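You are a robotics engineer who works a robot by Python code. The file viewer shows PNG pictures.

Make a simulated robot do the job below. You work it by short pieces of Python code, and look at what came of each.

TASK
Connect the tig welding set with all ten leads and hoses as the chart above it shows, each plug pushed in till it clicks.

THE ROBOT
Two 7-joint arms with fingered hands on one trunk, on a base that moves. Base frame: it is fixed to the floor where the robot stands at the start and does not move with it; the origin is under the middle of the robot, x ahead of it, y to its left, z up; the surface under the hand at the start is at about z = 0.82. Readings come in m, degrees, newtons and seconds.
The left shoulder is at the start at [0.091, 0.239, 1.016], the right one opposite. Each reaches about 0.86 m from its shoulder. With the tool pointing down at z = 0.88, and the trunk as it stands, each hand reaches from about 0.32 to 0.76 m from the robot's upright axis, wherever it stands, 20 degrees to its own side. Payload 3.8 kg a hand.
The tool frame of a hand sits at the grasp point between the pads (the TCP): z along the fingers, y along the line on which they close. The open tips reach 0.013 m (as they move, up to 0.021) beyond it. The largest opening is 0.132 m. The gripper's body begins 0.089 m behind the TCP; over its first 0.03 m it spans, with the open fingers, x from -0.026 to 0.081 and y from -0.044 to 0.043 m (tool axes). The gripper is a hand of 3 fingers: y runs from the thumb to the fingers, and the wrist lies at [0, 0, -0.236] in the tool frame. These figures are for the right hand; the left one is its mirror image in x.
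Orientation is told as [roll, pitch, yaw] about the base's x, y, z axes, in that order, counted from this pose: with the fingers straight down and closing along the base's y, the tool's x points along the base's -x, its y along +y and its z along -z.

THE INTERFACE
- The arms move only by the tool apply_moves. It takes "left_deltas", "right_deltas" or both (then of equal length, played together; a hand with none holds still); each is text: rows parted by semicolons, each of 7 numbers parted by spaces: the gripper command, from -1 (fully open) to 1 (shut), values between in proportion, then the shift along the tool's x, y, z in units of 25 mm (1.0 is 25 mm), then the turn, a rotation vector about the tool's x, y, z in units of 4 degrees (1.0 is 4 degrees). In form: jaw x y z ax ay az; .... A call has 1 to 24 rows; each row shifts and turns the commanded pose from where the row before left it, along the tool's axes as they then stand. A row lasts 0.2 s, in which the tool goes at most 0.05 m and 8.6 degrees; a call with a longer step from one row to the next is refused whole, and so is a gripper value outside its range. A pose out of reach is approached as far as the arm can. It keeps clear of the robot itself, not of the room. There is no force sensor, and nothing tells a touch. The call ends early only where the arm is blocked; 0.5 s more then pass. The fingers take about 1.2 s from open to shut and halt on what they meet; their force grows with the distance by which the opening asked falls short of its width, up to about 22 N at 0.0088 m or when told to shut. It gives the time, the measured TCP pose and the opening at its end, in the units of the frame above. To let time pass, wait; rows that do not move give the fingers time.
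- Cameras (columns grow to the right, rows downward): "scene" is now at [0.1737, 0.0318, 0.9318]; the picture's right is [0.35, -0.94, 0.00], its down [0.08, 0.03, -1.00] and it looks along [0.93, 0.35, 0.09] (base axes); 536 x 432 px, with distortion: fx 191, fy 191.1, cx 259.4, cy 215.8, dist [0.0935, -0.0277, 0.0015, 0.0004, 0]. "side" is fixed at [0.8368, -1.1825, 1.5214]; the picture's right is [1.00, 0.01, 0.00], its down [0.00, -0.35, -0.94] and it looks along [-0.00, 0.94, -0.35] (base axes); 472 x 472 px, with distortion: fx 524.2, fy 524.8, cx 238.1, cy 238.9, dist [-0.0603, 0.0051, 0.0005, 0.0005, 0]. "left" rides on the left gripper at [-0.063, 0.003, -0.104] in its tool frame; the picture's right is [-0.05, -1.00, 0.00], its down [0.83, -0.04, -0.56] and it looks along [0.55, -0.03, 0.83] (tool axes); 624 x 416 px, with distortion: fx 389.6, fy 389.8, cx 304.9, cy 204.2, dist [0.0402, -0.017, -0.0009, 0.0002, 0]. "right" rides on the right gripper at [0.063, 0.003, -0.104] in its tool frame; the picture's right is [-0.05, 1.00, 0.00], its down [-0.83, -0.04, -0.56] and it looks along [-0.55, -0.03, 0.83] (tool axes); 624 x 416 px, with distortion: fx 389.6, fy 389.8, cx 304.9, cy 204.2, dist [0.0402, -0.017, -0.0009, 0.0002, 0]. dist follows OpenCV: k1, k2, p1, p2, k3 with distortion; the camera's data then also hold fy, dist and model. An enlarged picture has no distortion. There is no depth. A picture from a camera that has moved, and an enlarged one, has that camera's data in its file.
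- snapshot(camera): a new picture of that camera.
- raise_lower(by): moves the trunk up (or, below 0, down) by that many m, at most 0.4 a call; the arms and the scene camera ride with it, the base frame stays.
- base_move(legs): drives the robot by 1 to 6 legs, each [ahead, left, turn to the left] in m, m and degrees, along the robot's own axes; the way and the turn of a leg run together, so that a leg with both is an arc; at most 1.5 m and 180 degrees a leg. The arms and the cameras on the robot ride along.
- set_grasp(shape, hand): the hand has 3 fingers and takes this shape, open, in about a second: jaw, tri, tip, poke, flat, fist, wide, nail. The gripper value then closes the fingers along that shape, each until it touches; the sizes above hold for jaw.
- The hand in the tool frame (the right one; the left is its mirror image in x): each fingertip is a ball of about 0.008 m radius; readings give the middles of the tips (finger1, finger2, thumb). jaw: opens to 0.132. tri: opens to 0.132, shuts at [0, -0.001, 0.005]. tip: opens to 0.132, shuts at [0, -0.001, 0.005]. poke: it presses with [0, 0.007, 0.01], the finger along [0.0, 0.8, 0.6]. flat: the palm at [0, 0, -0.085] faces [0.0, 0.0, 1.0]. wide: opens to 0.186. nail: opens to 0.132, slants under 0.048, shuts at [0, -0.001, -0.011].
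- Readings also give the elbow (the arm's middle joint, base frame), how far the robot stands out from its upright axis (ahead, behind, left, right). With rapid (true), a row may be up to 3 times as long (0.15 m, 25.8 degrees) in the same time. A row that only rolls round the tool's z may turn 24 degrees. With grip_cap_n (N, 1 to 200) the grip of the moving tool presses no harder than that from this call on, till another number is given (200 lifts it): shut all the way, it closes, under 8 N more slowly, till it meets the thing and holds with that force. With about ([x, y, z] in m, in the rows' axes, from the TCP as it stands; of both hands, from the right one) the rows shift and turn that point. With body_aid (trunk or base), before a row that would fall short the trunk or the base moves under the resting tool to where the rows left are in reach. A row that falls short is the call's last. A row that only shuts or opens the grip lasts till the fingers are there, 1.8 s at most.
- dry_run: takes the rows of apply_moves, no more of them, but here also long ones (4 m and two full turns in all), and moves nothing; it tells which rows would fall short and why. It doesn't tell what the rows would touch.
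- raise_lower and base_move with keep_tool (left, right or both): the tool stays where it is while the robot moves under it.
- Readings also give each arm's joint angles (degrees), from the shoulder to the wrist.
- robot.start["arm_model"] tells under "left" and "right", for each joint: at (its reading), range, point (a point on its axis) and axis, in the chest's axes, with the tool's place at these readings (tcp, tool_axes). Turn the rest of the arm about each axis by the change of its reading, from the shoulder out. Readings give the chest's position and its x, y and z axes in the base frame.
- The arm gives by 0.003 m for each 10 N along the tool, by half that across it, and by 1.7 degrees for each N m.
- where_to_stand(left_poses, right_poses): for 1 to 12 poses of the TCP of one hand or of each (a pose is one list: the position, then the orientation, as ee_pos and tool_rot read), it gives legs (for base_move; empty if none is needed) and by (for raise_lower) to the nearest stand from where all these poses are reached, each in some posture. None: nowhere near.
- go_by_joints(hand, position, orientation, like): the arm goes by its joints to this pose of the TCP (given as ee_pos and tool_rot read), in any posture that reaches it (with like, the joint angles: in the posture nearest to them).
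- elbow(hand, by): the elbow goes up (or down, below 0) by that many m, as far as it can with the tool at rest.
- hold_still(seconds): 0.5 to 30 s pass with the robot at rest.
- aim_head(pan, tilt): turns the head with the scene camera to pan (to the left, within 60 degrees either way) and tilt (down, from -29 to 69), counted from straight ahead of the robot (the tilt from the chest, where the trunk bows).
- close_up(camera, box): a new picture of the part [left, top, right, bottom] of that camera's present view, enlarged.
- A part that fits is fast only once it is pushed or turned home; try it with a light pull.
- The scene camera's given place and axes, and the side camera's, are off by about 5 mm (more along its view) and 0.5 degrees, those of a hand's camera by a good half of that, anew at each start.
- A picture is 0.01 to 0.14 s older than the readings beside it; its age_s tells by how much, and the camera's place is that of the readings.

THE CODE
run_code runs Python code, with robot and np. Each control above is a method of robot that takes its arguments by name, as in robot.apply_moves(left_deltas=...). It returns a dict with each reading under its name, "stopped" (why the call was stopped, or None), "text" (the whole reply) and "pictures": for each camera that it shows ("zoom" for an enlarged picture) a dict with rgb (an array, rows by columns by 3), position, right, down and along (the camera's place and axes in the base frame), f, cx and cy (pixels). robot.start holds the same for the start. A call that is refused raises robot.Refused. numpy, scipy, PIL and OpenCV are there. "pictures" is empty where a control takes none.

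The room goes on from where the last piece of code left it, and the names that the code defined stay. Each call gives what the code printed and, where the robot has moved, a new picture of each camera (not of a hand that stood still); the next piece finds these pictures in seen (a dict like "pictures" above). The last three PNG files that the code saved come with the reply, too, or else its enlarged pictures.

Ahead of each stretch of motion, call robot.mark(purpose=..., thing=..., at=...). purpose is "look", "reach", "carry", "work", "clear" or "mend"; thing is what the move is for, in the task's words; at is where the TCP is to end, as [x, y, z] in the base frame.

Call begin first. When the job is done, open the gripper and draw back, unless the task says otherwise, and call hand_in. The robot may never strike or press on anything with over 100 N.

Request:
begin()

```text
The code runs in /workdir/runs/start0.
time_s: 0.0
left_ee_pos: [0.3565, 0.4507, 0.9872]
left_tool_rot: [0.1, -0.1, 0.1]
left_opening: 0.132
left_shape: jaw
left_fingertips: [[-0.0126, 0.0745, 0.0054], [0.013, 0.0738, 0.0049], [-0.0001, -0.0753, 0.0035]]
left_joint angles: [68.4, 138.3, -33.1, 111.6, -49.8, 86.8, -78.5]
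left_elbow: [0.0592, 0.4887, 1.2193]
right_ee_pos: [0.4389, 0.0301, 0.9873]
right_tool_rot: [0.0, -0.1, -0.2]
right_opening: 0.132
right_shape: jaw
right_fingertips: [[0.0118, 0.0735, 0.0048], [-0.0115, 0.0746, 0.0053], [0.0004, -0.0752, 0.0043]]
right_joint angles: [128.8, 35.0, -54.4, 93.0, 102.7, -112.3, 1.0]
right_elbow: [0.4161, -0.2428, 1.1043]
trunk travel left (down, up): [-0.325, 0.157]
robot x, y, heading: [-0.0026, -0.0005, -0.2]
stands out: [0.497, 0.283, 0.56, 0.313]
chest position: [0.051, 0.0004, 1.0255]
chest axes: [[0.8578, 0.0, -0.514], [0.0, 1.0, 0.0], [0.514, 0.0, 0.8578]]
head pan, tilt: [20.4, -5.1]
at 0 s; pictures: scene, right, left, side
```

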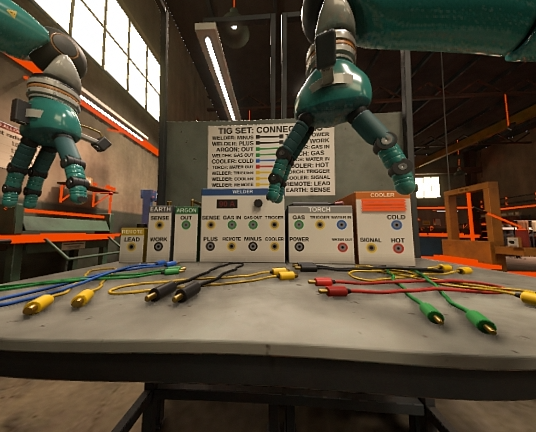

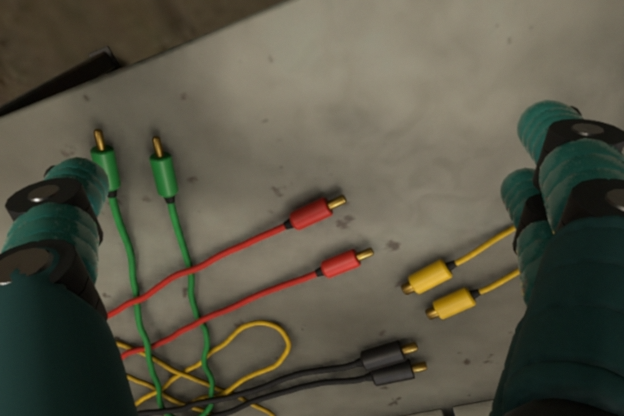

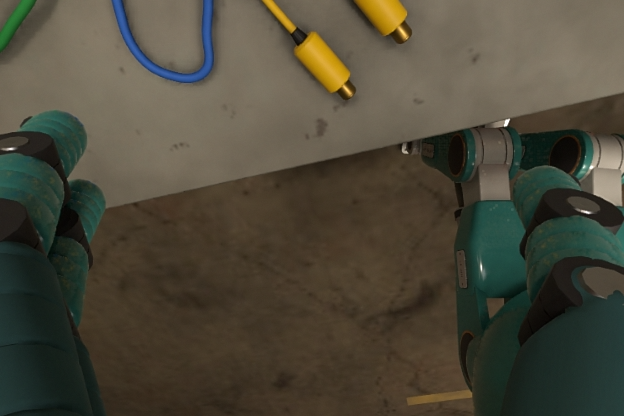

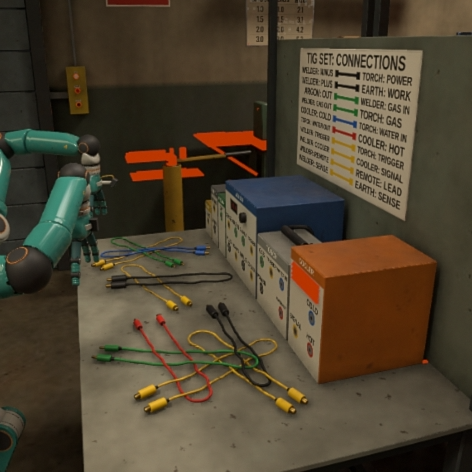

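```python
import json
print(robot.start.keys())
for k,v in robot.start.items():
    if k not in ('pictures','text'): print(k, v)
for k,p in robot.start['pictures'].items():
    print(k,{a:(b if a!='rgb' else b.shape) for a,b in p.items()})
r=robot.close_up(camera='side',box=[290,40,430,230])
r=robot.close_up(camera='scene',box=[200,115,345,200])
r=robot.close_up(camera='scene',box=[110,180,270,280])
```

```text
dict_keys(['stopped', 'text', 'time_s', 'left_ee_pos', 'left_tool_rot', 'left_opening', 'left_shape', 'left_fingertips', 'left_joint angles', 'left_elbow', 'right_ee_pos', 'right_tool_rot', 'right_opening', 'right_shape', 'right_fingertips', 'right_joint angles', 'right_elbow', 'trunk travel left (down, up)', 'robot x, y, heading', 'stands out', 'chest position', 'chest axes', 'head pan, tilt', 'pictures', 'arm_model'])
stopped None
time_s 0.0
left_ee_pos [0.3565, 0.4507, 0.9872]
left_tool_rot [0.1, -0.1, 0.1]
left_opening 0.132
left_shape jaw
left_fingertips [[-0.0126, 0.0745, 0.0054], [0.013, 0.0738, 0.0049], [-0.0001, -0.0753, 0.0035]]
left_joint angles [68.4, 138.3, -33.1, 111.6, -49.8, 86.8, -78.5]
left_elbow [0.0592, 0.4887, 1.2193]
right_ee_pos [0.4389, 0.0301, 0.9873]
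right_tool_rot [0.0, -0.1, -0.2]
right_opening 0.132
right_shape jaw
right_fingertips [[0.0118, 0.0735, 0.0048], [-0.0115, 0.0746, 0.0053], [0.0004, -0.0752, 0.0043]]
right_joint angles [128.8, 35.0, -54.4, 93.0, 102.7, -112.3, 1.0]
right_elbow [0.4161, -0.2428, 1.1043]
trunk travel left (down, up) [-0.325, 0.157]
robot x, y, heading [-0.0026, -0.0005, -0.2]
stands out [0.497, 0.283, 0.56, 0.313]
chest position [0.051, 0.0004, 1.0255]
chest axes [[0.8578, 0.0, -0.514], [0.0, 1.0, 0.0], [0.514, 0.0, 0.8578]]
head pan, tilt [20.4, -5.1]
arm_model {'left': {'at': [68.38, 138.31, -33.05, 111.62, -49.79, 86.79, -78.53], 'range': [[-66.0, 170.0], [-23.0, 147.0], [-147.0, 147.0], [2.0, 144.0], [-164.0, 164.0], [-115.0, 115.0], [-172.0, 172.0]], 'point': [[0.02, 0.1739, 0.0], [0.039, 0.2391, 0.0123], [-0.0075, 0.3128, 0.0544], [-0.094, 0.4873, 0.1721], [-0.0164, 0.4904, 0.2348], [0.1592, 0.4505, 0.3272], [0.1875, 0.4506, 0.28]], 'axis': [[0.0, -0.9553, -0.2955], [0.3685, -0.2747, 0.8881], [0.4804, -0.7616, -0.4349], [0.4661, 0.6418, -0.6089], [-0.8677, 0.1972, -0.4564], [0.169, 0.9803, 0.1023], [-0.5154, -0.0006, 0.857]], 'slides': [False, False, False, False, False, False, False], 'tcp': [0.281, 0.4507, 0.1246], 'tool_axes': [[-0.857, -0.0014, -0.5154], [-0.0015, 1.0, -0.0002], [0.5154, 0.0006, -0.857]]}, 'right': {'at': [128.82, 35.01, -54.44, 93.04, 102.73, -112.32, 1.01], 'range': [[-66.0, 170.0], [-23.0, 147.0], [-147.0, 147.0], [2.0, 144.0], [-164.0, 164.0], [-115.0, 115.0], [-172.0, 172.0]], 'point': [[0.02, -0.1739, 0.0], [0.0359, -0.2331, 0.0317], [0.1076, -0.2443, 0.0956], [0.27, -0.2433, 0.2551], [0.2717, -0.1572, 0.3054], [0.2293, 0.0299, 0.3697], [0.2576, 0.03, 0.3226]], 'axis': [[0.0, -0.9553, 0.2955], [0.6269, -0.2302, -0.7443], [0.7418, -0.116, 0.6606], [-0.6486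, -0.3745, 0.6626], [-0.2096, 0.9248, 0.3176], [0.8566, 0.0171, 0.5157], [0.5157, 0.0004, -0.8568]], 'slides': [False, False, False, False, False, False, False], 'tcp': [0.3512, 0.03, 0.1672], 'tool_axes': [[-0.8568, 0.0005, -0.5157], [0.0003, 1.0, 0.0006], [0.5157, 0.0004, -0.8568]]}}
scene {'position': array([0.1737, 0.0318, 0.9318]), 'right': array([ 0.3493, -0.937 ,  0.    ]), 'down': array([ 0.0832,  0.031 , -0.996 ]), 'along': array([0.9333, 0.3479, 0.0888]), 'f': 191.0, 'cx': 259.4, 'cy': 215.8, 'fy': 191.1, 'dist': array([ 0.0935, -0.0277,  0.0015,  0.0004,  0.    ]), 'model': 'radial', 'age_s': 0.069, 'rgb': (432, 536, 3)}
right {'position': array([0.3763, 0.0326, 1.092 ]), 'right': array([5.210e-02, 9.986e-01, 6.000e-04]), 'down': array([ 0.8294, -0.0435,  0.557 ]), 'along': array([ 0.5562, -0.0285, -0.8305]), 'f': 389.6, 'cx': 304.9, 'cy': 204.2, 'fy': 389.8, 'dist': array([ 0.0402, -0.017 , -0.0009,  0.0002,  0.    ]), 'model': 'radial', 'age_s': 0.074, 'rgb': (416, 624, 3)}
left {'position': array([0.419 , 0.4538, 1.0913]), 'right': array([ 0.0533, -0.9986, -0.0016]), 'down': array([-0.8311, -0.0452,  0.5544]), 'along': array([-0.5536, -0.0282, -0.8323]), 'f': 389.6, 'cx': 304.9, 'cy': 204.2, 'fy': 389.8, 'dist': array([ 0.0402, -0.017 , -0.0009,  0.0002,  0.    ]), 'model': 'radial', 'age_s': 0.084, 'rgb': (416, 624, 3)}
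side {'position': array([ 0.8368, -1.1825,  1.5214]), 'right': array([1.   , 0.005, 0.   ]), 'down': array([ 0.0017, -0.3513, -0.9362]), 'along': array([-0.0046,  0.9362, -0.3513]), 'f': 524.2, 'cx': 238.1, 'cy': 238.9, 'fy': 524.8, 'dist': array([-0.0603,  0.0051,  0.0005,  0.0005,  0.    ]), 'model': 'radial', 'age_s': 0.085, 'rgb': (472, 472, 3)}
at 0 s; pictures: 002_zoom.png, 003_zoom.png, 004_zoom.png
```

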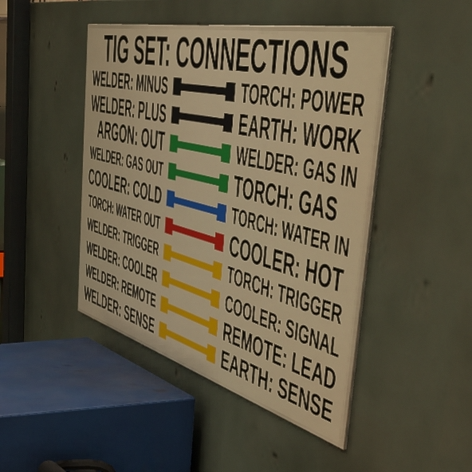

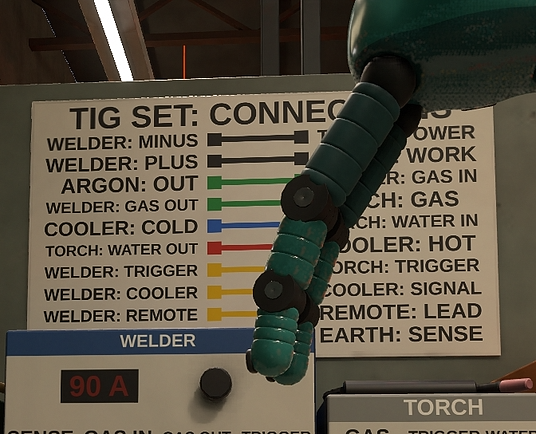

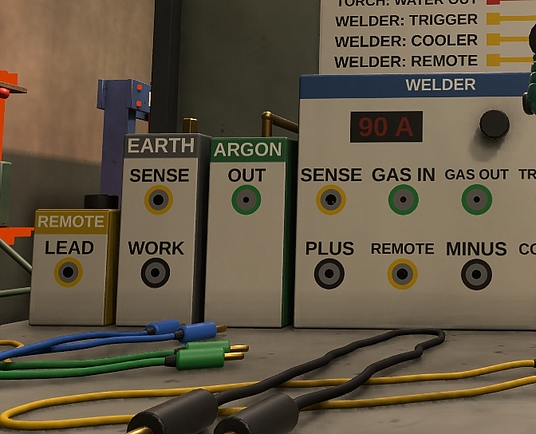

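```python
import os
print(os.listdir('.'))
Z={}
Z['panelR']=robot.close_up(camera='scene',box=[260,180,420,280])['pictures']['zoom']
Z['s1']=robot.close_up(camera='side',box=[80,290,320,440])['pictures']['zoom']
Z['s2']=robot.close_up(camera='side',box=[80,210,250,330])['pictures']['zoom']
print({a:(b if a!='rgb' else b.shape) for a,b in Z['s1'].items()})
```

```text
['now.json', '.link', '.new', '.mark', '.shown', 'printed.txt', 'pics']
{'position': array([ 0.8368, -1.1825,  1.5214]), 'right': array([1.   , 0.005, 0.   ]), 'down': array([ 0.0017, -0.3513, -0.9362]), 'along': array([-0.0046,  0.9362, -0.3513]), 'f': 1017.7, 'cx': 311.4, 'cy': -5.6, 'age_s': 0.085, 'rgb': (472, 472, 3)}
at 0 s; pictures: 005_zoom.png, 006_zoom.png, 007_zoom.png
```

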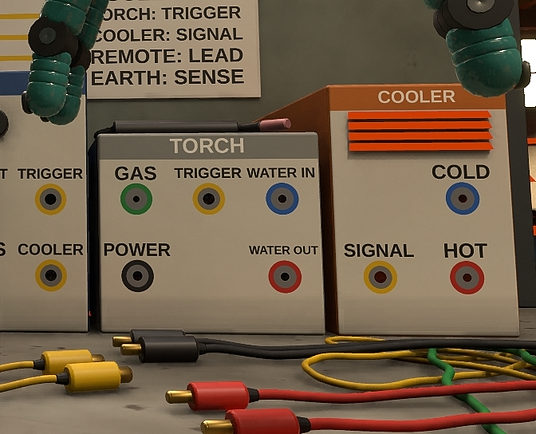

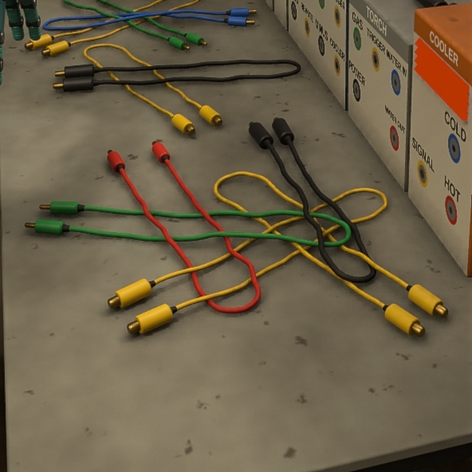

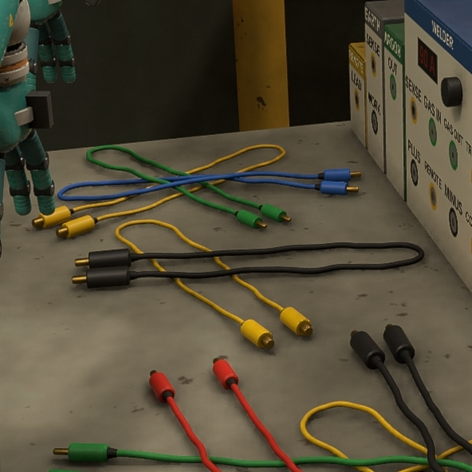

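```python
import cv2, numpy as np
from PIL import Image, ImageDraw
from scipy.spatial.transform import Rotation as Rot
from scipy.optimize import least_squares
np.set_printoptions(precision=4,suppress=True,linewidth=160)
def camK(p):
    return np.array([[p['f'],0,p['cx']],[0,p.get('fy',p['f']),p['cy']],[0,0,1.]]), np.array(p.get('dist',np.zeros(5)),float)
def camR(p):
    R=np.array([p['right'],p['down'],p['along']],float).T
    u,s,vt=np.linalg.svd(R); return u@vt
def ray(p,uv):
    K,d=camK(p)
    n=cv2.undistortPointsIter(np.array([[uv]],float),K,d,None,None,(3,50,1e-9))[0,0]
    v=camR(p)@np.array([n[0],n[1],1.]); return np.array(p['position'],float), v/np.linalg.norm(v)
def proj(p,X):
    K,d=camK(p); X=np.atleast_2d(X).astype(float)
    Y=(X-np.array(p['position']))@camR(p)
    return cv2.projectPoints(Y,np.zeros(3),np.zeros(3),K,d)[0][:,0]
def onz(p,uv,z):
    o,v=ray(p,uv); return o+v*(z-o[2])/v[2]
def onplane(p,uv,P0,n):
    o,v=ray(p,uv); return o+v*((np.array(P0)-o)@n)/(v@n)
def tri(obs):
    A=np.zeros((3,3));b=np.zeros(3);rs=[]
    for p,uv in obs:
        o,v=ray(p,uv);M=np.eye(3)-np.outer(v,v);A+=M;b+=M@o;rs.append((o,M))
    X=np.linalg.solve(A,b); return X,[float(np.linalg.norm(M@(X-o))) for o,M in rs]
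def zoom(cam,box):
    return robot.close_up(camera=cam,box=[int(b) for b in box])['pictures']['zoom']
def save(p,name,s=1):
    im=Image.fromarray(p['rgb'] if isinstance(p,dict) else p)
    if s!=1: im=im.resize((int(im.width*s),int(im.height*s)),Image.LANCZOS)
    im.save(name)
S0=robot.start['pictures']
Z['pa']=zoom('scene',[112,195,202,268])
Z['pb']=zoom('scene',[198,195,288,268])
Z['pc']=zoom('scene',[282,195,372,268])
Z['pd']=zoom('scene',[335,195,425,268])
Z['sa']=zoom('side',[195,175,275,285])
Z['sb']=zoom('side',[245,235,335,385])
save(np.vstack([np.hstack([Z['pa']['rgb'],Z['pb']['rgb']]),np.hstack([Z['pc']['rgb'],Z['pd']['rgb']])]),'a.png')
save(np.hstack([Z['sa']['rgb'],Z['sb']['rgb']]),'b.png',1.5)
```

```text
at 0 s; pictures: a.png, b.png
```

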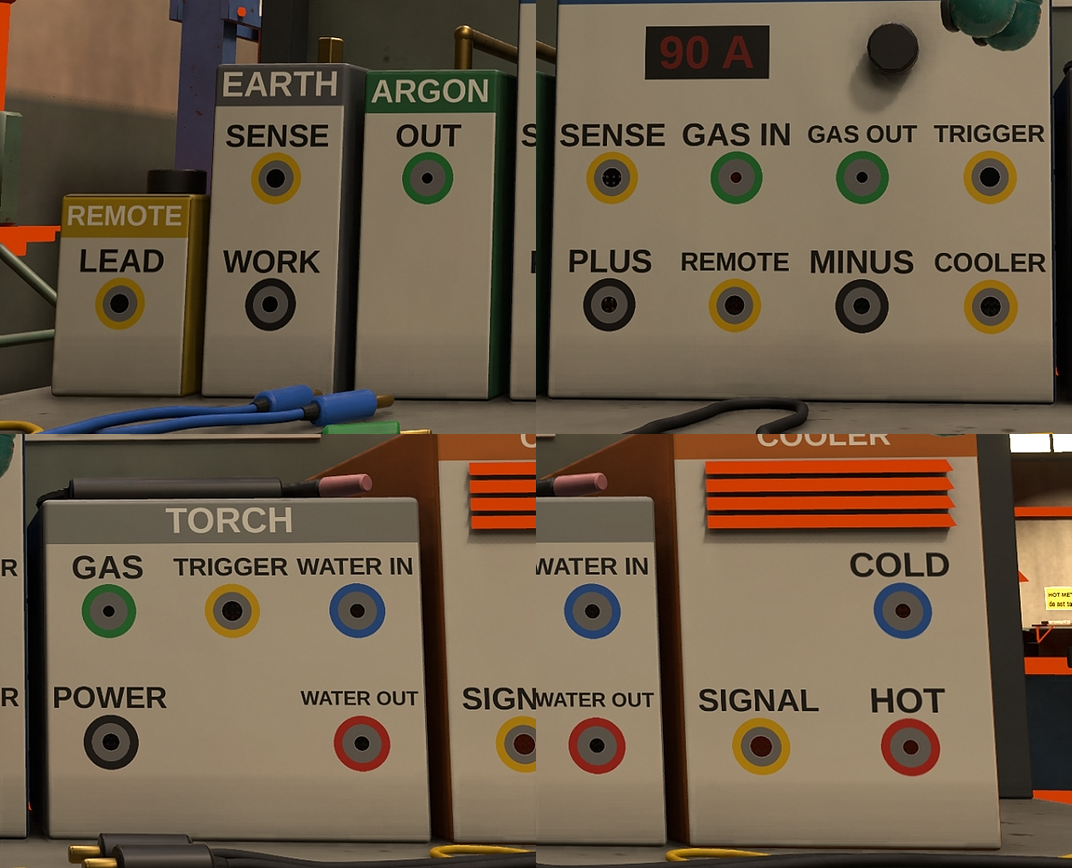

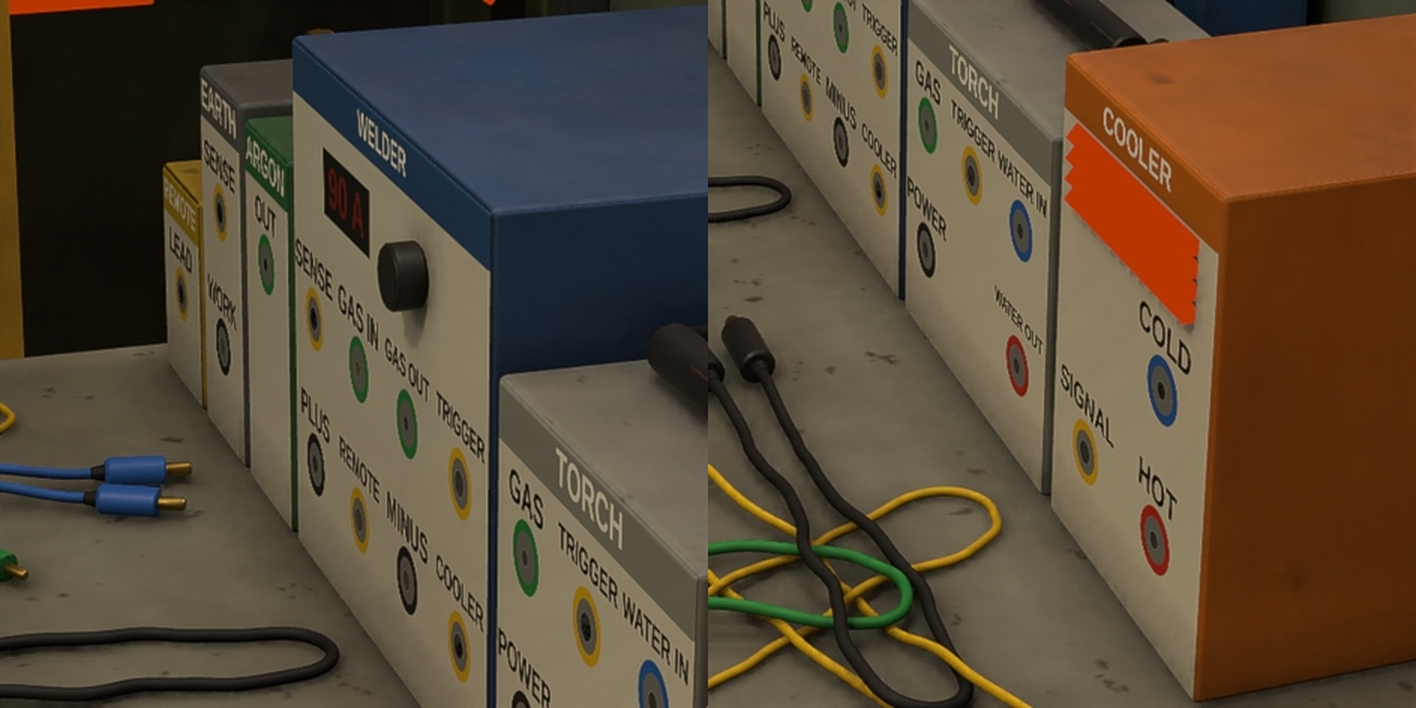

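```python
print([Z[k]['rgb'].shape for k in ('pa','pb','pc','pd','sa','sb')])
H=Z['pa']['rgb'].shape[0]
sc={'R_LEAD':('pa',119.5,303),'E_SENSE':('pa',275.5,178),'E_WORK':('pa',270,304),'A_OUT':('pa',427,178),
'W_SENSE':('pb',611.5-536,177.5),'W_GASIN':('pb',736-536,177.5),'W_GASOUT':('pb',862-536,177.5),'W_TRIG':('pb',990-536,177),
'W_PLUS':('pb',609-536,305),'W_REMOTE':('pb',734.5-536,305.5),'W_MINUS':('pb',861.5-536,306),'W_COOLER':('pb',990.5-536,306.5),
'T_GAS':('pc',108.5,611-H),'T_TRIG':('pc',232,610.5-H),'T_WIN':('pc',357,610.5-H),'T_POWER':('pc',110.5,742-H),'T_WOUT':('pc',362,743.5-H),
'C_COLD':('pd',902.5-536,610.5-H),'C_SIGNAL':('pd',761-536,746.5-H),'C_HOT':('pd',910.5-536,747-H)}
sd={'R_LEAD':('sa',182,293),'E_SENSE':('sa',220,212),'E_WORK':('sa',223,347),'A_OUT':('sa',266,263),
'W_SENSE':('sa',314,318),'W_GASIN':('sa',358,369),'W_GASOUT':('sa',406,424),'W_TRIG':('sa',459,484),
'W_PLUS':('sa',316,464),'W_REMOTE':('sa',360,520),'W_MINUS':('sa',407,580),'W_COOLER':('sa',459,646),
'T_GAS':('sa',525,557),'T_TRIG':('sa',586,626),'T_WIN':('sb',1021-708,230),'T_POWER':('sb',926-708,250),'T_WOUT':('sb',1017-708,365),
'C_COLD':('sb',1162-708,390),'C_SIGNAL':('sb',1085-708,452),'C_HOT':('sb',1154-708,540)}
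SK={}
for k in sc:
    a=sc[k];b=sd[k]
    X,e=tri([(Z[a[0]],a[1:]),(Z[b[0]],(np.array(b[1:])+.5)/1.5-.5)])
    SK[k]=X;print(k,X,np.round(e,4))
P=np.array(list(SK.values()));c=P.mean(0)
u,s,vt=np.linalg.svd(P[:,:2]-c[:2]);print(vt,s,np.degrees(np.arctan2(vt[1,1],vt[1,0])))
```

```text
[(434, 536, 3), (434, 536, 3), (434, 536, 3), (434, 536, 3), (472, 472, 3), (472, 472, 3)]
R_LEAD [0.7103 0.7435 0.8788] [0.0043 0.0043]
E_SENSE [0.739  0.6469 0.9594] [0.0041 0.0041]
E_WORK [0.7397 0.6475 0.8785] [0.0043 0.0043]
A_OUT [0.7687 0.5516 0.9597] [0.0036 0.0036]
W_SENSE [0.7968 0.4605 0.9596] [0.0035 0.0035]
W_GASIN [0.8203 0.3834 0.9595] [0.0034 0.0034]
W_GASOUT [0.8438 0.3064 0.9596] [0.0031 0.0031]
W_TRIG [0.8676 0.2292 0.9599] [0.0029 0.0029]
W_PLUS [0.7976 0.461  0.8787] [0.0034 0.0034]
W_REMOTE [0.8215 0.384  0.8788] [0.0033 0.0033]
W_MINUS [0.8449 0.3069 0.8791] [0.0029 0.0029]
W_COOLER [0.8686 0.2298 0.8794] [0.0027 0.0027]
T_GAS [0.8943 0.1427 0.9604] [0.0023 0.0023]
T_TRIG [0.9164 0.0702 0.9607] [0.0022 0.0022]
T_WIN [ 0.9388 -0.002   0.9609] [0.0017 0.0017]
T_POWER [0.8951 0.1429 0.8794] [0.0024 0.0024]
T_WOUT [ 0.9391 -0.002   0.8801] [0.0014 0.0014]
C_COLD [ 0.9914 -0.1757  0.9614] [0.001 0.001]
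C_SIGNAL [ 0.967  -0.0935  0.8802] [0.0011 0.0011]
C_HOT [ 0.9917 -0.1755  0.8806] [0.0008 0.0008]
[[ 0.2931 -0.9561]
 [ 0.9561  0.2931]] [1.2556 0.0022] 17.041590458263563
at 0 s; pictures: none, as the robot has not moved
```

```python
TH=np.radians(17.04)
eu=np.array([np.cos(TH),np.sin(TH),0]);ev=np.array([-np.sin(TH),np.cos(TH),0]);ez=np.array([0,0,1.])
B=np.array([eu,ev,ez]).T
def T(X): return np.asarray(X,float)@B
def W(X): return np.asarray(X,float)@B.T
for k in SK: print(k,T(SK[k]))
for p,uv in [(S0['right'],(0,118)),(S0['right'],(292,0)),(S0['left'],(108,206)),(S0['left'],(620,96)),(S0['side'],(78,300)),(S0['side'],(81,440))]:
    print(T(onz(p,uv,.82)))
def ortho(ps,u0,u1,v0,v1,z,res=0.001):
    us=np.arange(u1,u0,-res);vs=np.arange(v1,v0,-res)
    VV,UU=np.meshgrid(vs,us);X=W(np.stack([UU.ravel(),VV.ravel(),np.full(UU.size,z)],1))
    out=np.zeros(UU.shape+(3,),np.uint8)
    for p in ps:
        K,d=camK(p);Y=(X-np.array(p['position']))@camR(p)
        x=Y[:,0]/Y[:,2];y=Y[:,1]/Y[:,2];r2=x*x+y*y
        k=1+d[0]*r2+d[1]*r2*r2
        xd=x*k+2*d[2]*x*y+d[3]*(r2+2*x*x);yd=y*k+d[2]*(r2+2*y*y)+2*d[3]*x*y
        mx=(xd*K[0,0]+K[0,2]).reshape(UU.shape).astype(np.float32);my=(yd*K[1,1]+K[1,2]).reshape(UU.shape).astype(np.float32)
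        h,w=p['rgb'].shape[:2]
        ok=(mx>=0)&(mx<w-1)&(my>=0)&(my<h-1)&(Y[:,2]>0).reshape(UU.shape)&(r2<3.5).reshape(UU.shape)
        im=cv2.remap(p['rgb'],mx,my,cv2.INTER_CUBIC);out[ok]=im[ok]
    return out
def grid(im,u0,u1,v0,v1,res,step=0.1):
    im=Image.fromarray(im);d=ImageDraw.Draw(im)
    for u in np.arange(np.ceil(u0/step)*step,u1,step):
        y=(u1-u)/res;d.line([(0,y),(12,y)],fill=(255,255,255));d.text((14,y-5),'%.2f'%u,fill=(255,255,255))
        for v in np.arange(np.ceil(v0/step)*step,v1,step):
            x=(v1-v)/res;d.line([(x-3,y),(x+3,y)],fill=(255,255,255));d.line([(x,y-3),(x,y+3)],fill=(255,255,255))
    for v in np.arange(np.ceil(v0/step)*step,v1,step):
        x=(v1-v)/res;d.text((x-12,2),'%.2f'%v,fill=(255,255,255))
    return np.array(im)
def sidetiles():
    ps=[robot.snapshot(camera='side')['pictures']['side']]
    for y in (225,295,365):
        for x in (70,150,230):
            if y==225 and x==230: continue
            ps.append(zoom('side',[x,y,x+90,y+90]))
    return ps
tiles=sidetiles()
im=ortho(tiles,0.3,0.95,-0.7,0.7,0.825)
save(grid(im,0.3,0.95,-0.7,0.7,0.001),'a.png')
```

```text
R_LEAD [0.897  0.5028 0.8788]
E_SENSE [0.8961 0.402  0.9594]
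E_WORK [0.8969 0.4023 0.8785]
A_OUT [0.8966 0.3022 0.9597]
W_SENSE [0.8968 0.2068 0.9596]
W_GASIN [0.8966 0.1262 0.9595]
W_GASOUT [0.8966 0.0457 0.9596]
W_TRIG [ 0.8966 -0.0351  0.9599]
W_PLUS [0.8977 0.207  0.8787]
W_REMOTE [0.8979 0.1264 0.8788]
W_MINUS [0.8977 0.0459 0.8791]
W_COOLER [ 0.8978 -0.0348  0.8794]
T_GAS [ 0.8968 -0.1257  0.9604]
T_TRIG [ 0.8968 -0.2014  0.9607]
T_WIN [ 0.8969 -0.277   0.9609]
T_POWER [ 0.8977 -0.1256  0.8794]
T_WOUT [ 0.8973 -0.2771  0.8801]
C_COLD [ 0.8964 -0.4585  0.9614]
C_SIGNAL [ 0.8971 -0.3727  0.8802]
C_HOT [ 0.8967 -0.4584  0.8806]
[ 0.3955 -0.3222  0.82  ]
[ 0.3956 -0.097   0.82  ]
[0.396  0.5148 0.82  ]
[0.393  0.1214 0.82  ]
[0.3981 0.0631 0.82  ]
[ 0.394  -0.5388  0.82  ]
at 0 s; pictures: a.png
```

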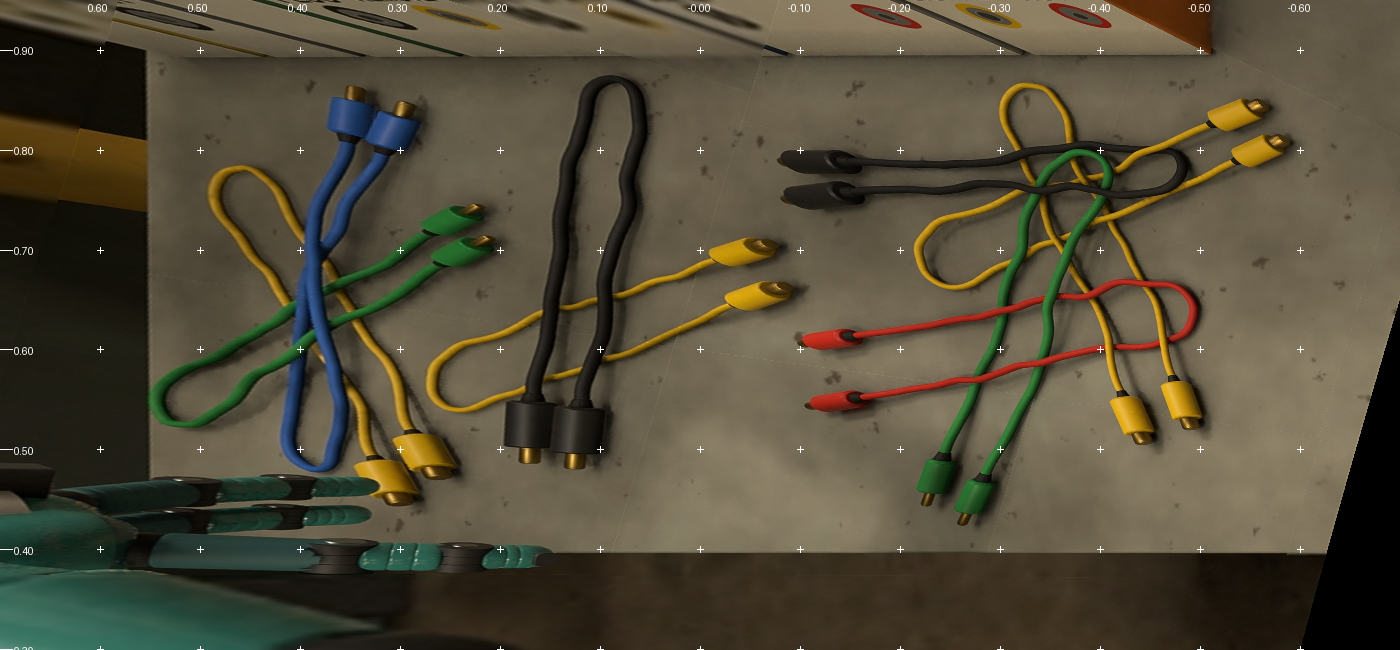

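```python
a=zoom('scene',[0,300,536,432]);b=zoom('side',[0,100,140,472]);c=zoom('left',[380,100,624,416])
save(np.hstack([a['rgb'],cv2.resize(b['rgb'],(434,434)),cv2.resize(c['rgb'],(651,434))]),'a.png')
Z['r1']=zoom('right',[270,180,390,290]);Z['r2']=zoom('right',[350,250,490,390]);Z['r3']=zoom('right',[70,115,210,215]);Z['l1']=zoom('left',[280,0,430,105])
save(np.vstack([np.hstack([Z['r1']['rgb'],Z['r2']['rgb']]),np.hstack([Z['r3']['rgb'],Z['l1']['rgb']])]),'b.png')
print(robot.where_to_stand(right_poses=[list(W([0.87,-0.458,0.88]))+[0,-20,17]]))
```

```text
{'stopped': None, 'text': 'legs: [[0.375, -0.075, 0.0]]\nby: 0.1', 'legs': [[0.375, -0.075, 0.0]], 'by': 0.1, 'pictures': {}}
at 0 s; pictures: scene, side, a.png, b.png
```

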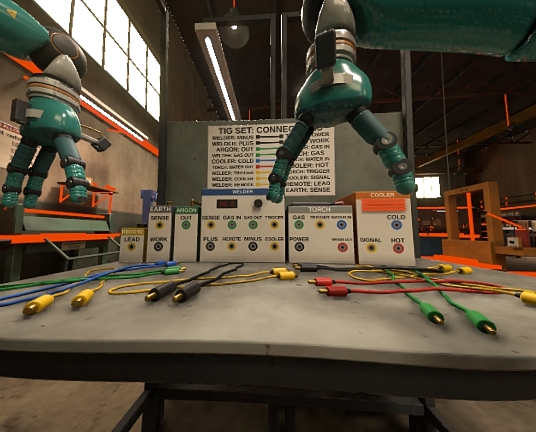

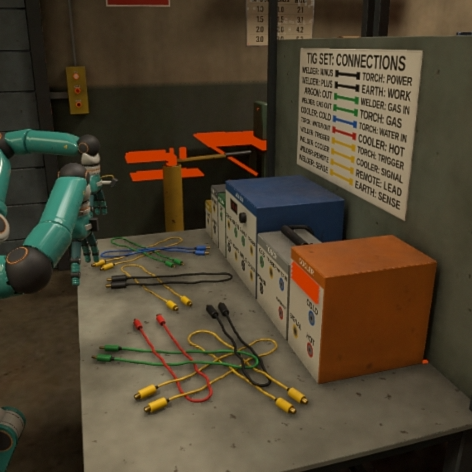

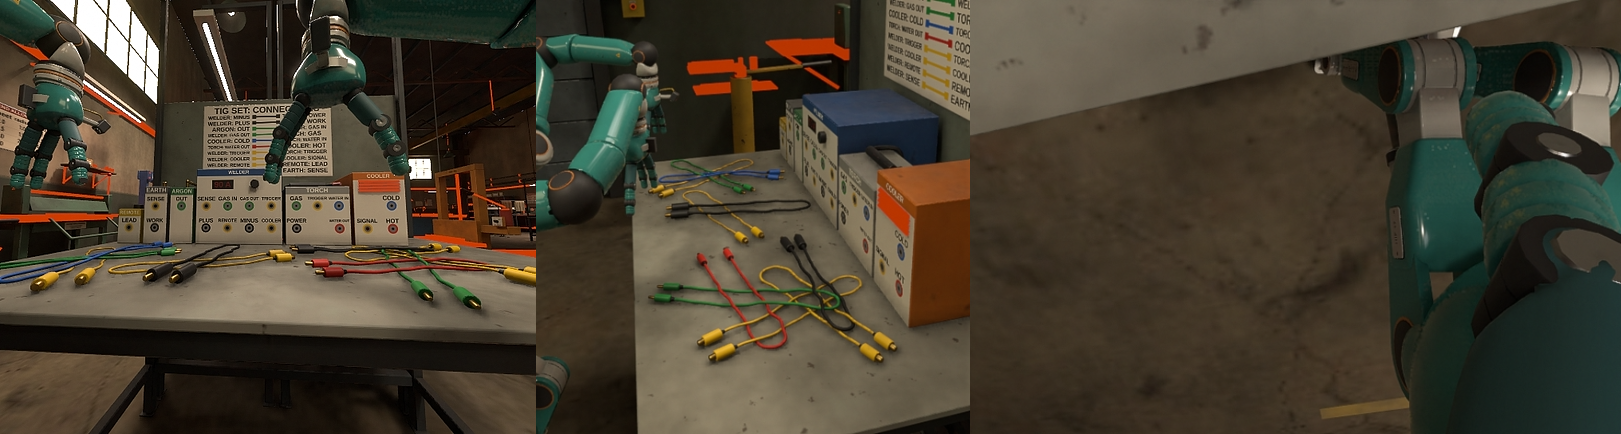

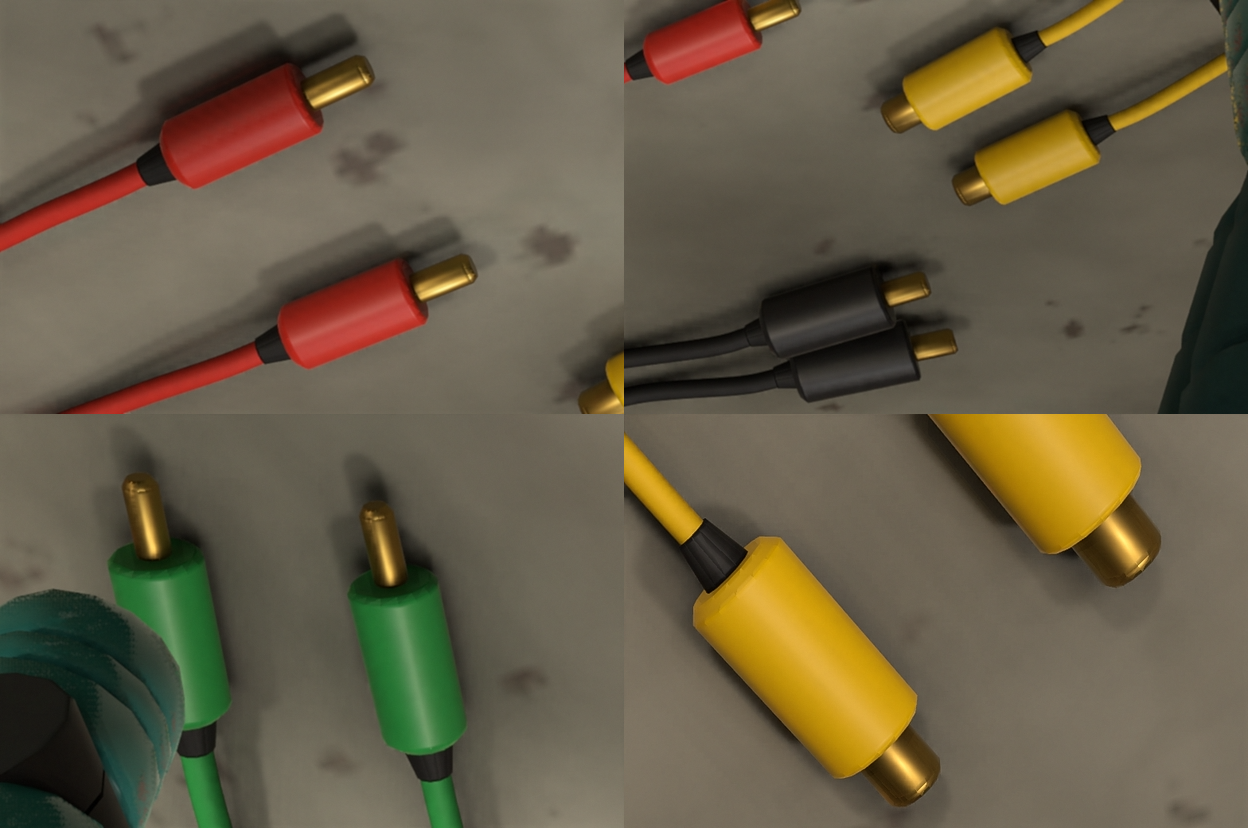

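```python
AM=robot.start['arm_model']
R0=np.array([[-1,0,0],[0,1,0],[0,0,-1.]])
def rpy2R(r): return Rot.from_euler('xyz',r,degrees=True).as_matrix()@R0
def R2rpy(R): return Rot.from_matrix(R@R0.T).as_euler('xyz',degrees=True)
def rodr(a,t):
    K=np.array([[0,-a[2],a[1]],[a[2],0,-a[0]],[-a[1],a[0],0]]);return np.eye(3)+np.sin(t)*K+(1-np.cos(t))*K@K
ARM={}
for h in AM:
    m=AM[h];ax=np.array(m['axis']);ax/=np.linalg.norm(ax,axis=1)[:,None]
    u_,s_,vt_=np.linalg.svd(np.array(m['tool_axes']).T)
    ARM[h]=dict(at=np.array(m['at']),rng=np.array(m['range']),pt=np.array(m['point']),ax=ax,tcp=np.array(m['tcp']),R=u_@vt_)
def fk(h,q):
    m=ARM[h];R=np.eye(3);t=np.zeros(3);pts=[];axs=[]
    for i in range(7):
        p=R@m['pt'][i]+t;a=R@m['ax'][i];pts.append(p);axs.append(a)
        Ri=rodr(a,np.radians(q[i]-m['at'][i]));R=Ri@R;t=Ri@(t-p)+p
    return R@m['tcp']+t,R@m['R'],np.array(pts),np.array(axs)
def chest(s): 
    R=np.array(s['chest axes']).T;u_,s_,vt_=np.linalg.svd(R);return np.array(s['chest position']),u_@vt_
def ik(h,q0,p,R,C,iters=60,null=0.0):
    c,Rc=C;p=(p-c)@Rc;R=Rc.T@R;q=np.array(q0,float);rg=ARM[h]['rng'];mid=rg.mean(1);hw=(rg[:,1]-rg[:,0])/2
    for it in range(iters):
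        t,Rt,pts,axs=fk(h,q)
        e=np.r_[p-t,0.25*Rot.from_matrix(R@Rt.T).as_rotvec()]
        if np.linalg.norm(e)<2e-4 and (null==0 or it>15): break
        J=np.vstack([np.cross(axs,t-pts).T,0.25*axs.T])
        x=(q-mid)/hw;w=1/(1+30*x**8)
        Jw=J*w;Ji=Jw.T@np.linalg.inv(Jw@J.T+1e-4*np.eye(6))
        dq=Ji@e
        if null and it<iters-10: dq+=(np.eye(7)-Ji@J)@(-null*x**5)
        n=np.abs(dq).max()
        if n>0.3:dq*=0.3/n
        q=np.clip(q+np.degrees(dq),rg[:,0],rg[:,1])
    t,Rt,pts,axs=fk(h,q)
    return q,np.linalg.norm(np.r_[p-t,0.25*Rot.from_matrix(R@Rt.T).as_rotvec()]),pts@Rc.T+c
s=robot.start;C0=chest(s)
for h in ('left','right'):
    t,R,pts,axs=fk(h,s[h+'_joint angles']);print(C0[1]@t+C0[0],s[h+'_ee_pos'],R2rpy(C0[1]@R));print(pts@C0[1].T+C0[0])
# plug sizes
def L(p,a,b,z): return np.linalg.norm(onz(p,a,z)-onz(p,b,z))
print('red dia',L(Z['r1'],(228,91),(256,159),.829),'body',L(Z['r1'],(176,156),(307,98),.829),'pin',L(Z['r1'],(307,98),(372,68),.829),'pin d',L(Z['r1'],(335,68),(347,96),.829))
print('yel dia',L(Z['l1'],(765-624,702-414),(848-624,616-414),.832),'body',L(Z['l1'],(733-624,572-414),(880-624,742-414),.832),'pin',L(Z['l1'],(880-624,742-414),(925-624,792-414),.832),'pin d',L(Z['l1'],(880-624,787-414),(926-624,744-414),.832))
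print('blk dia',L(Z['r2'],(815-624,281),(832-624,343),.832),'body',L(Z['r2'],(765-624,328),(888-624,297),.832),'pin',L(Z['r2'],(888-624,297),(930-624,283),.832),'pin d',L(Z['r2'],(905-624,276),(912-624,302),.832))
print('grn dia',L(Z['r3'],(362,660-414),(455,655-414),.829),'body',L(Z['r3'],(393,582-414),(428,735-414),.829),'pin',L(Z['r3'],(393,582-414),(374,508-414),.829))
X,e=tri([(Z['r1'],(370,69)),(Z['s1'],(110,151))]);print(T(X),e)
X,e=tri([(Z['r3'],(375,510-414)),(Z['s1'],(39,206))]);print(T(X),e)
X,e=tri([(Z['r3'],(140,483-414)),(Z['s1'],(25,225))]);print(T(X),e)
X,e=tri([(Z['l1'],(922-624,788-414)),(Z['s2'],(36,224))]);print(T(X),e)
```

```text
[0.356  0.4513 0.9878] [0.3565, 0.4507, 0.9872] [ 0.0241 -0.0757  0.1448]
[[0.0682 0.1743 1.0152]
 [0.0908 0.2395 1.016 ]
 [0.0725 0.3132 1.076 ]
 [0.0588 0.4878 1.2214]
 [0.1576 0.4909 1.2353]
 [0.3558 0.4511 1.2242]
 [0.3558 0.4512 1.1692]]
[0.4384 0.0306 0.9885] [0.4389, 0.0301, 0.9873] [ 0.0853 -0.1086 -0.0562]
[[ 0.0682 -0.1735  1.0152]
 [ 0.0981 -0.2327  1.0342]
 [ 0.1924 -0.2439  1.0522]
 [ 0.4137 -0.2429  1.1054]
 [ 0.4411 -0.1568  1.1478]
 [ 0.4379  0.0302  1.2249]
 [ 0.438   0.0304  1.1699]]
red dia 0.01927911772960115 body 0.03253884197218174 pin 0.01564836124254566 pin d 0.00777742866414875
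yel dia 0.018721286120160156 body 0.03599048936648511 pin 0.011627332948151419 pin d 0.010253337189179134
blk dia 0.03804708419741617 body 0.04649767007112037 pin 0.015964287048081213 pin d 0.015564898418392507
grn dia 0.017519159328193774 body 0.0325933881410408 pin 0.014438797655178564
[ 0.5444 -0.1073  0.8243] [0.0003884344097958427, 0.00038843440979593596]
[ 0.4445 -0.2233  0.8252] [0.0004180777144763769, 0.0004180777144762191]
[ 0.4261 -0.2602  0.8241] [0.0003882562077226688, 0.00038825620772276175]
[0.4455 0.301  0.8249] [0.003992665080113042, 0.003992665080113112]
at 0 s; pictures: none, as the robot has not moved
```

```python
def bright(im,g=0.5): return (255*(im/255.)**g).astype(np.uint8)
a=zoom('scene',[60,350,300,432]);b=zoom('scene',[290,350,530,432]);c=zoom('right',[0,0,300,130]);d=zoom('side',[0,380,100,472])
save(bright(np.vstack([np.hstack([a['rgb'],b['rgb']]),np.hstack([cv2.resize(c['rgb'],(638,434)),cv2.resize(d['rgb'],(434,434))])])),'a.png')
for uv in [(112,50),(120,68),(0,108)]:
    print([T(onz(S0['right'],uv,z)) for z in (0,0.1,0.4)])
for uv in [(145,386),(100,430),(405,388),(450,430),(150,425)]:
    print(uv,[T(onz(S0['scene'],uv,z)) for z in (0,0.1,0.4)])
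```

```text
[array([ 0.4235, -0.64  ,  0.    ]), array([ 0.4185, -0.5886,  0.1   ]), array([ 0.4036, -0.4345,  0.4   ])]
[array([ 0.4694, -0.6478,  0.    ]), array([ 0.4603, -0.5957,  0.1   ]), array([ 0.4328, -0.4395,  0.4   ])]
[array([ 0.4507, -1.0327,  0.    ]), array([ 0.4433, -0.9454,  0.1   ]), array([ 0.4209, -0.6834,  0.4   ])]
(145, 386) [array([1.4778, 0.7645, 0.    ]), array([1.338 , 0.6802, 0.1   ]), array([0.9187, 0.4275, 0.4   ])]
(100, 430) [array([1.205 , 0.8066, 0.    ]), array([1.0945, 0.7179, 0.1   ]), array([0.763 , 0.4516, 0.4   ])]
(405, 388) [array([ 1.5659, -0.8264,  0.    ]), array([ 1.4167, -0.7399,  0.1   ]), array([ 0.969 , -0.4805,  0.4   ])]
(450, 430) [array([ 1.3048, -0.868 ,  0.    ]), array([ 1.1836, -0.7771,  0.1   ]), array([ 0.82  , -0.5042,  0.4   ])]
(150, 425) [array([1.24  , 0.5819, 0.    ]), array([1.1258, 0.5172, 0.1   ]), array([0.783 , 0.3233, 0.4   ])]
at 0 s; pictures: a.png
```

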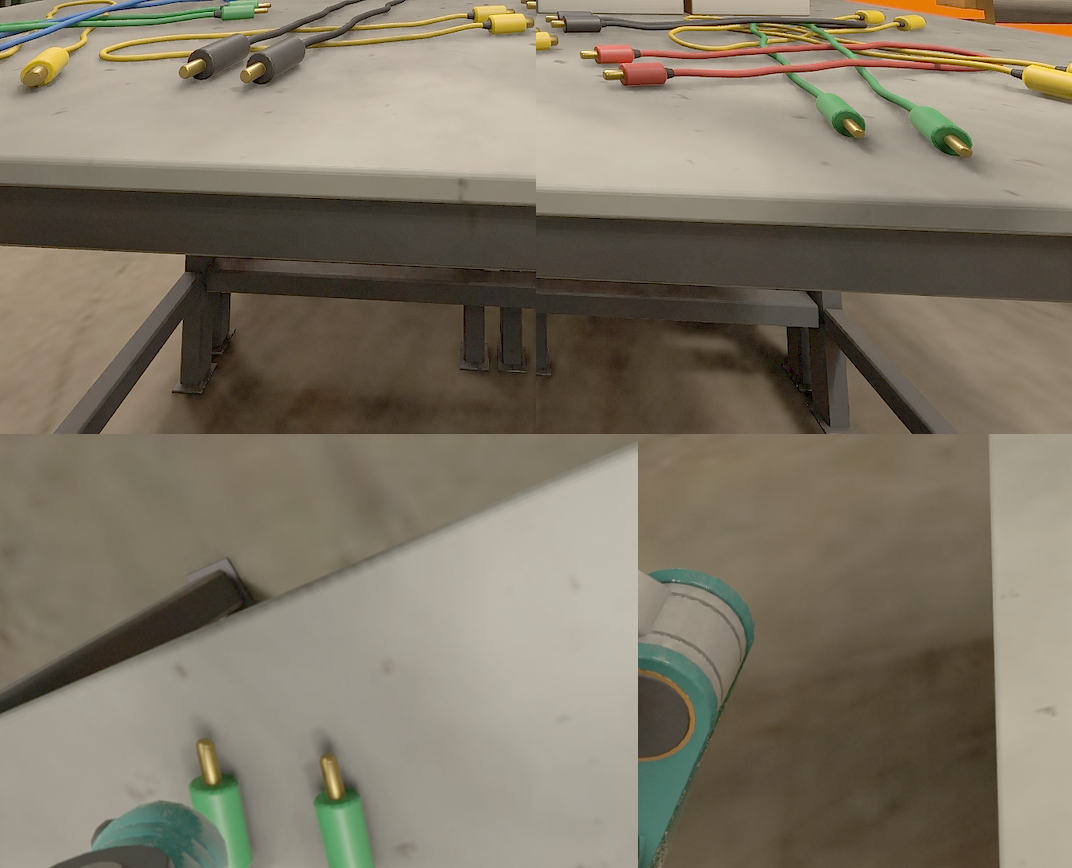

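```python
LOG=[]   # (state, camera, picture)
ST=robot.start
def keep(cam,p,tag=''):
    p['cam']=cam;p['st']={k:v for k,v in ST.items() if k not in('pictures','text','arm_model')};p['tag']=tag;LOG.append(p);return p
for k in Z:
    keep({'p':'scene','s':'side','r':'right','l':'left'}[k[0]],Z[k],'start_'+k)
for c in S0: keep(c,S0[c],'start')
def zoom(cam,box,tag=''):
    return keep(cam,robot.close_up(camera=cam,box=[int(round(b)) for b in box])['pictures']['zoom'],tag)
def snap(cam,tag=''):
    return keep(cam,robot.snapshot(camera=cam)['pictures'][cam],tag)
def zoomat(cam,X,k=6,base=None,tag=''):
    base=base or robot.snapshot(camera=cam)['pictures'][cam]
    h,w=base['rgb'].shape[:2];c=proj(base,X)[0];hw,hh=w/k/2,h/k/2
    cx=np.clip(c[0],hw,w-hw);cy=np.clip(c[1],hh,h-hh)
    return zoom(cam,[cx-hw,cy-hh,cx+hw,cy+hh],tag)
PL0={'B':(0.825,0.325),'G1':(0.715,0.25),'YA':(0.49,0.29),'K1':(0.525,0.15),'YB':(0.675,-0.045),'K2':(0.77,-0.115),'R':(0.58,-0.13),'G2':(0.465,-0.255),'YC':(0.54,-0.455),'YD':(0.82,-0.545)}
ZS={}
for k,(u,v) in PL0.items():
    X=W([u,v,.828])
    ZS[k,'scene']=zoomat('scene',X,6 if u>0.55 else 4,S0['scene'],'start_'+k)
    ZS[k,'side']=zoomat('side',X,6,S0['side'],'start_'+k)
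for k in ('YB','K2','R','G2'): ZS[k,'right']=zoomat('right',W([*PL0[k],.828]),4,S0['right'],'start_'+k)
robot.mark(purpose='reach',thing='leads and hoses of the tig welding set',at=[0.4389,0.0301,1.117])
ST=robot.raise_lower(by=0.13);print(ST['text'])
```

```text
time_s: 2.8
left_ee_pos: [0.3561, 0.4504, 1.1168]
left_tool_rot: [-0.2, 0.0, 0.2]
left_opening: 0.132
left_shape: jaw
left_fingertips: [[-0.0126, 0.0745, 0.0054], [0.013, 0.0738, 0.0049], [-0.0001, -0.0753, 0.0035]]
left_joint angles: [51.1, 110.3, -17.0, 104.8, -65.7, 103.0, -66.5]
left_elbow: [0.0811, 0.5403, 1.2738]
right_ee_pos: [0.438, 0.0301, 1.1172]
right_tool_rot: [0.1, 0.0, -0.3]
right_opening: 0.132
right_shape: jaw
right_fingertips: [[0.0118, 0.0735, 0.0048], [-0.0115, 0.0746, 0.0053], [0.0004, -0.0752, 0.0043]]
right_joint angles: [108.8, 27.3, -49.6, 83.3, 94.4, -115.0, -8.4]
right_elbow: [0.3693, -0.2301, 1.2243]
trunk travel left (down, up): [-0.455, 0.027]
robot x, y, heading: [-0.0026, -0.0005, -0.2]
stands out: [0.48, 0.28, 0.613, 0.312]
chest position: [0.0053, 0.0004, 1.1595]
chest axes: [[0.9699, 0.0, -0.2436], [0.0, 1.0, 0.0], [0.2436, 0.0, 0.9699]]
head pan, tilt: [20.4, -0.2]
at 3 s; pictures: scene, right, left, side, 057_zoom.png, 058_zoom.png, 059_zoom.png
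```

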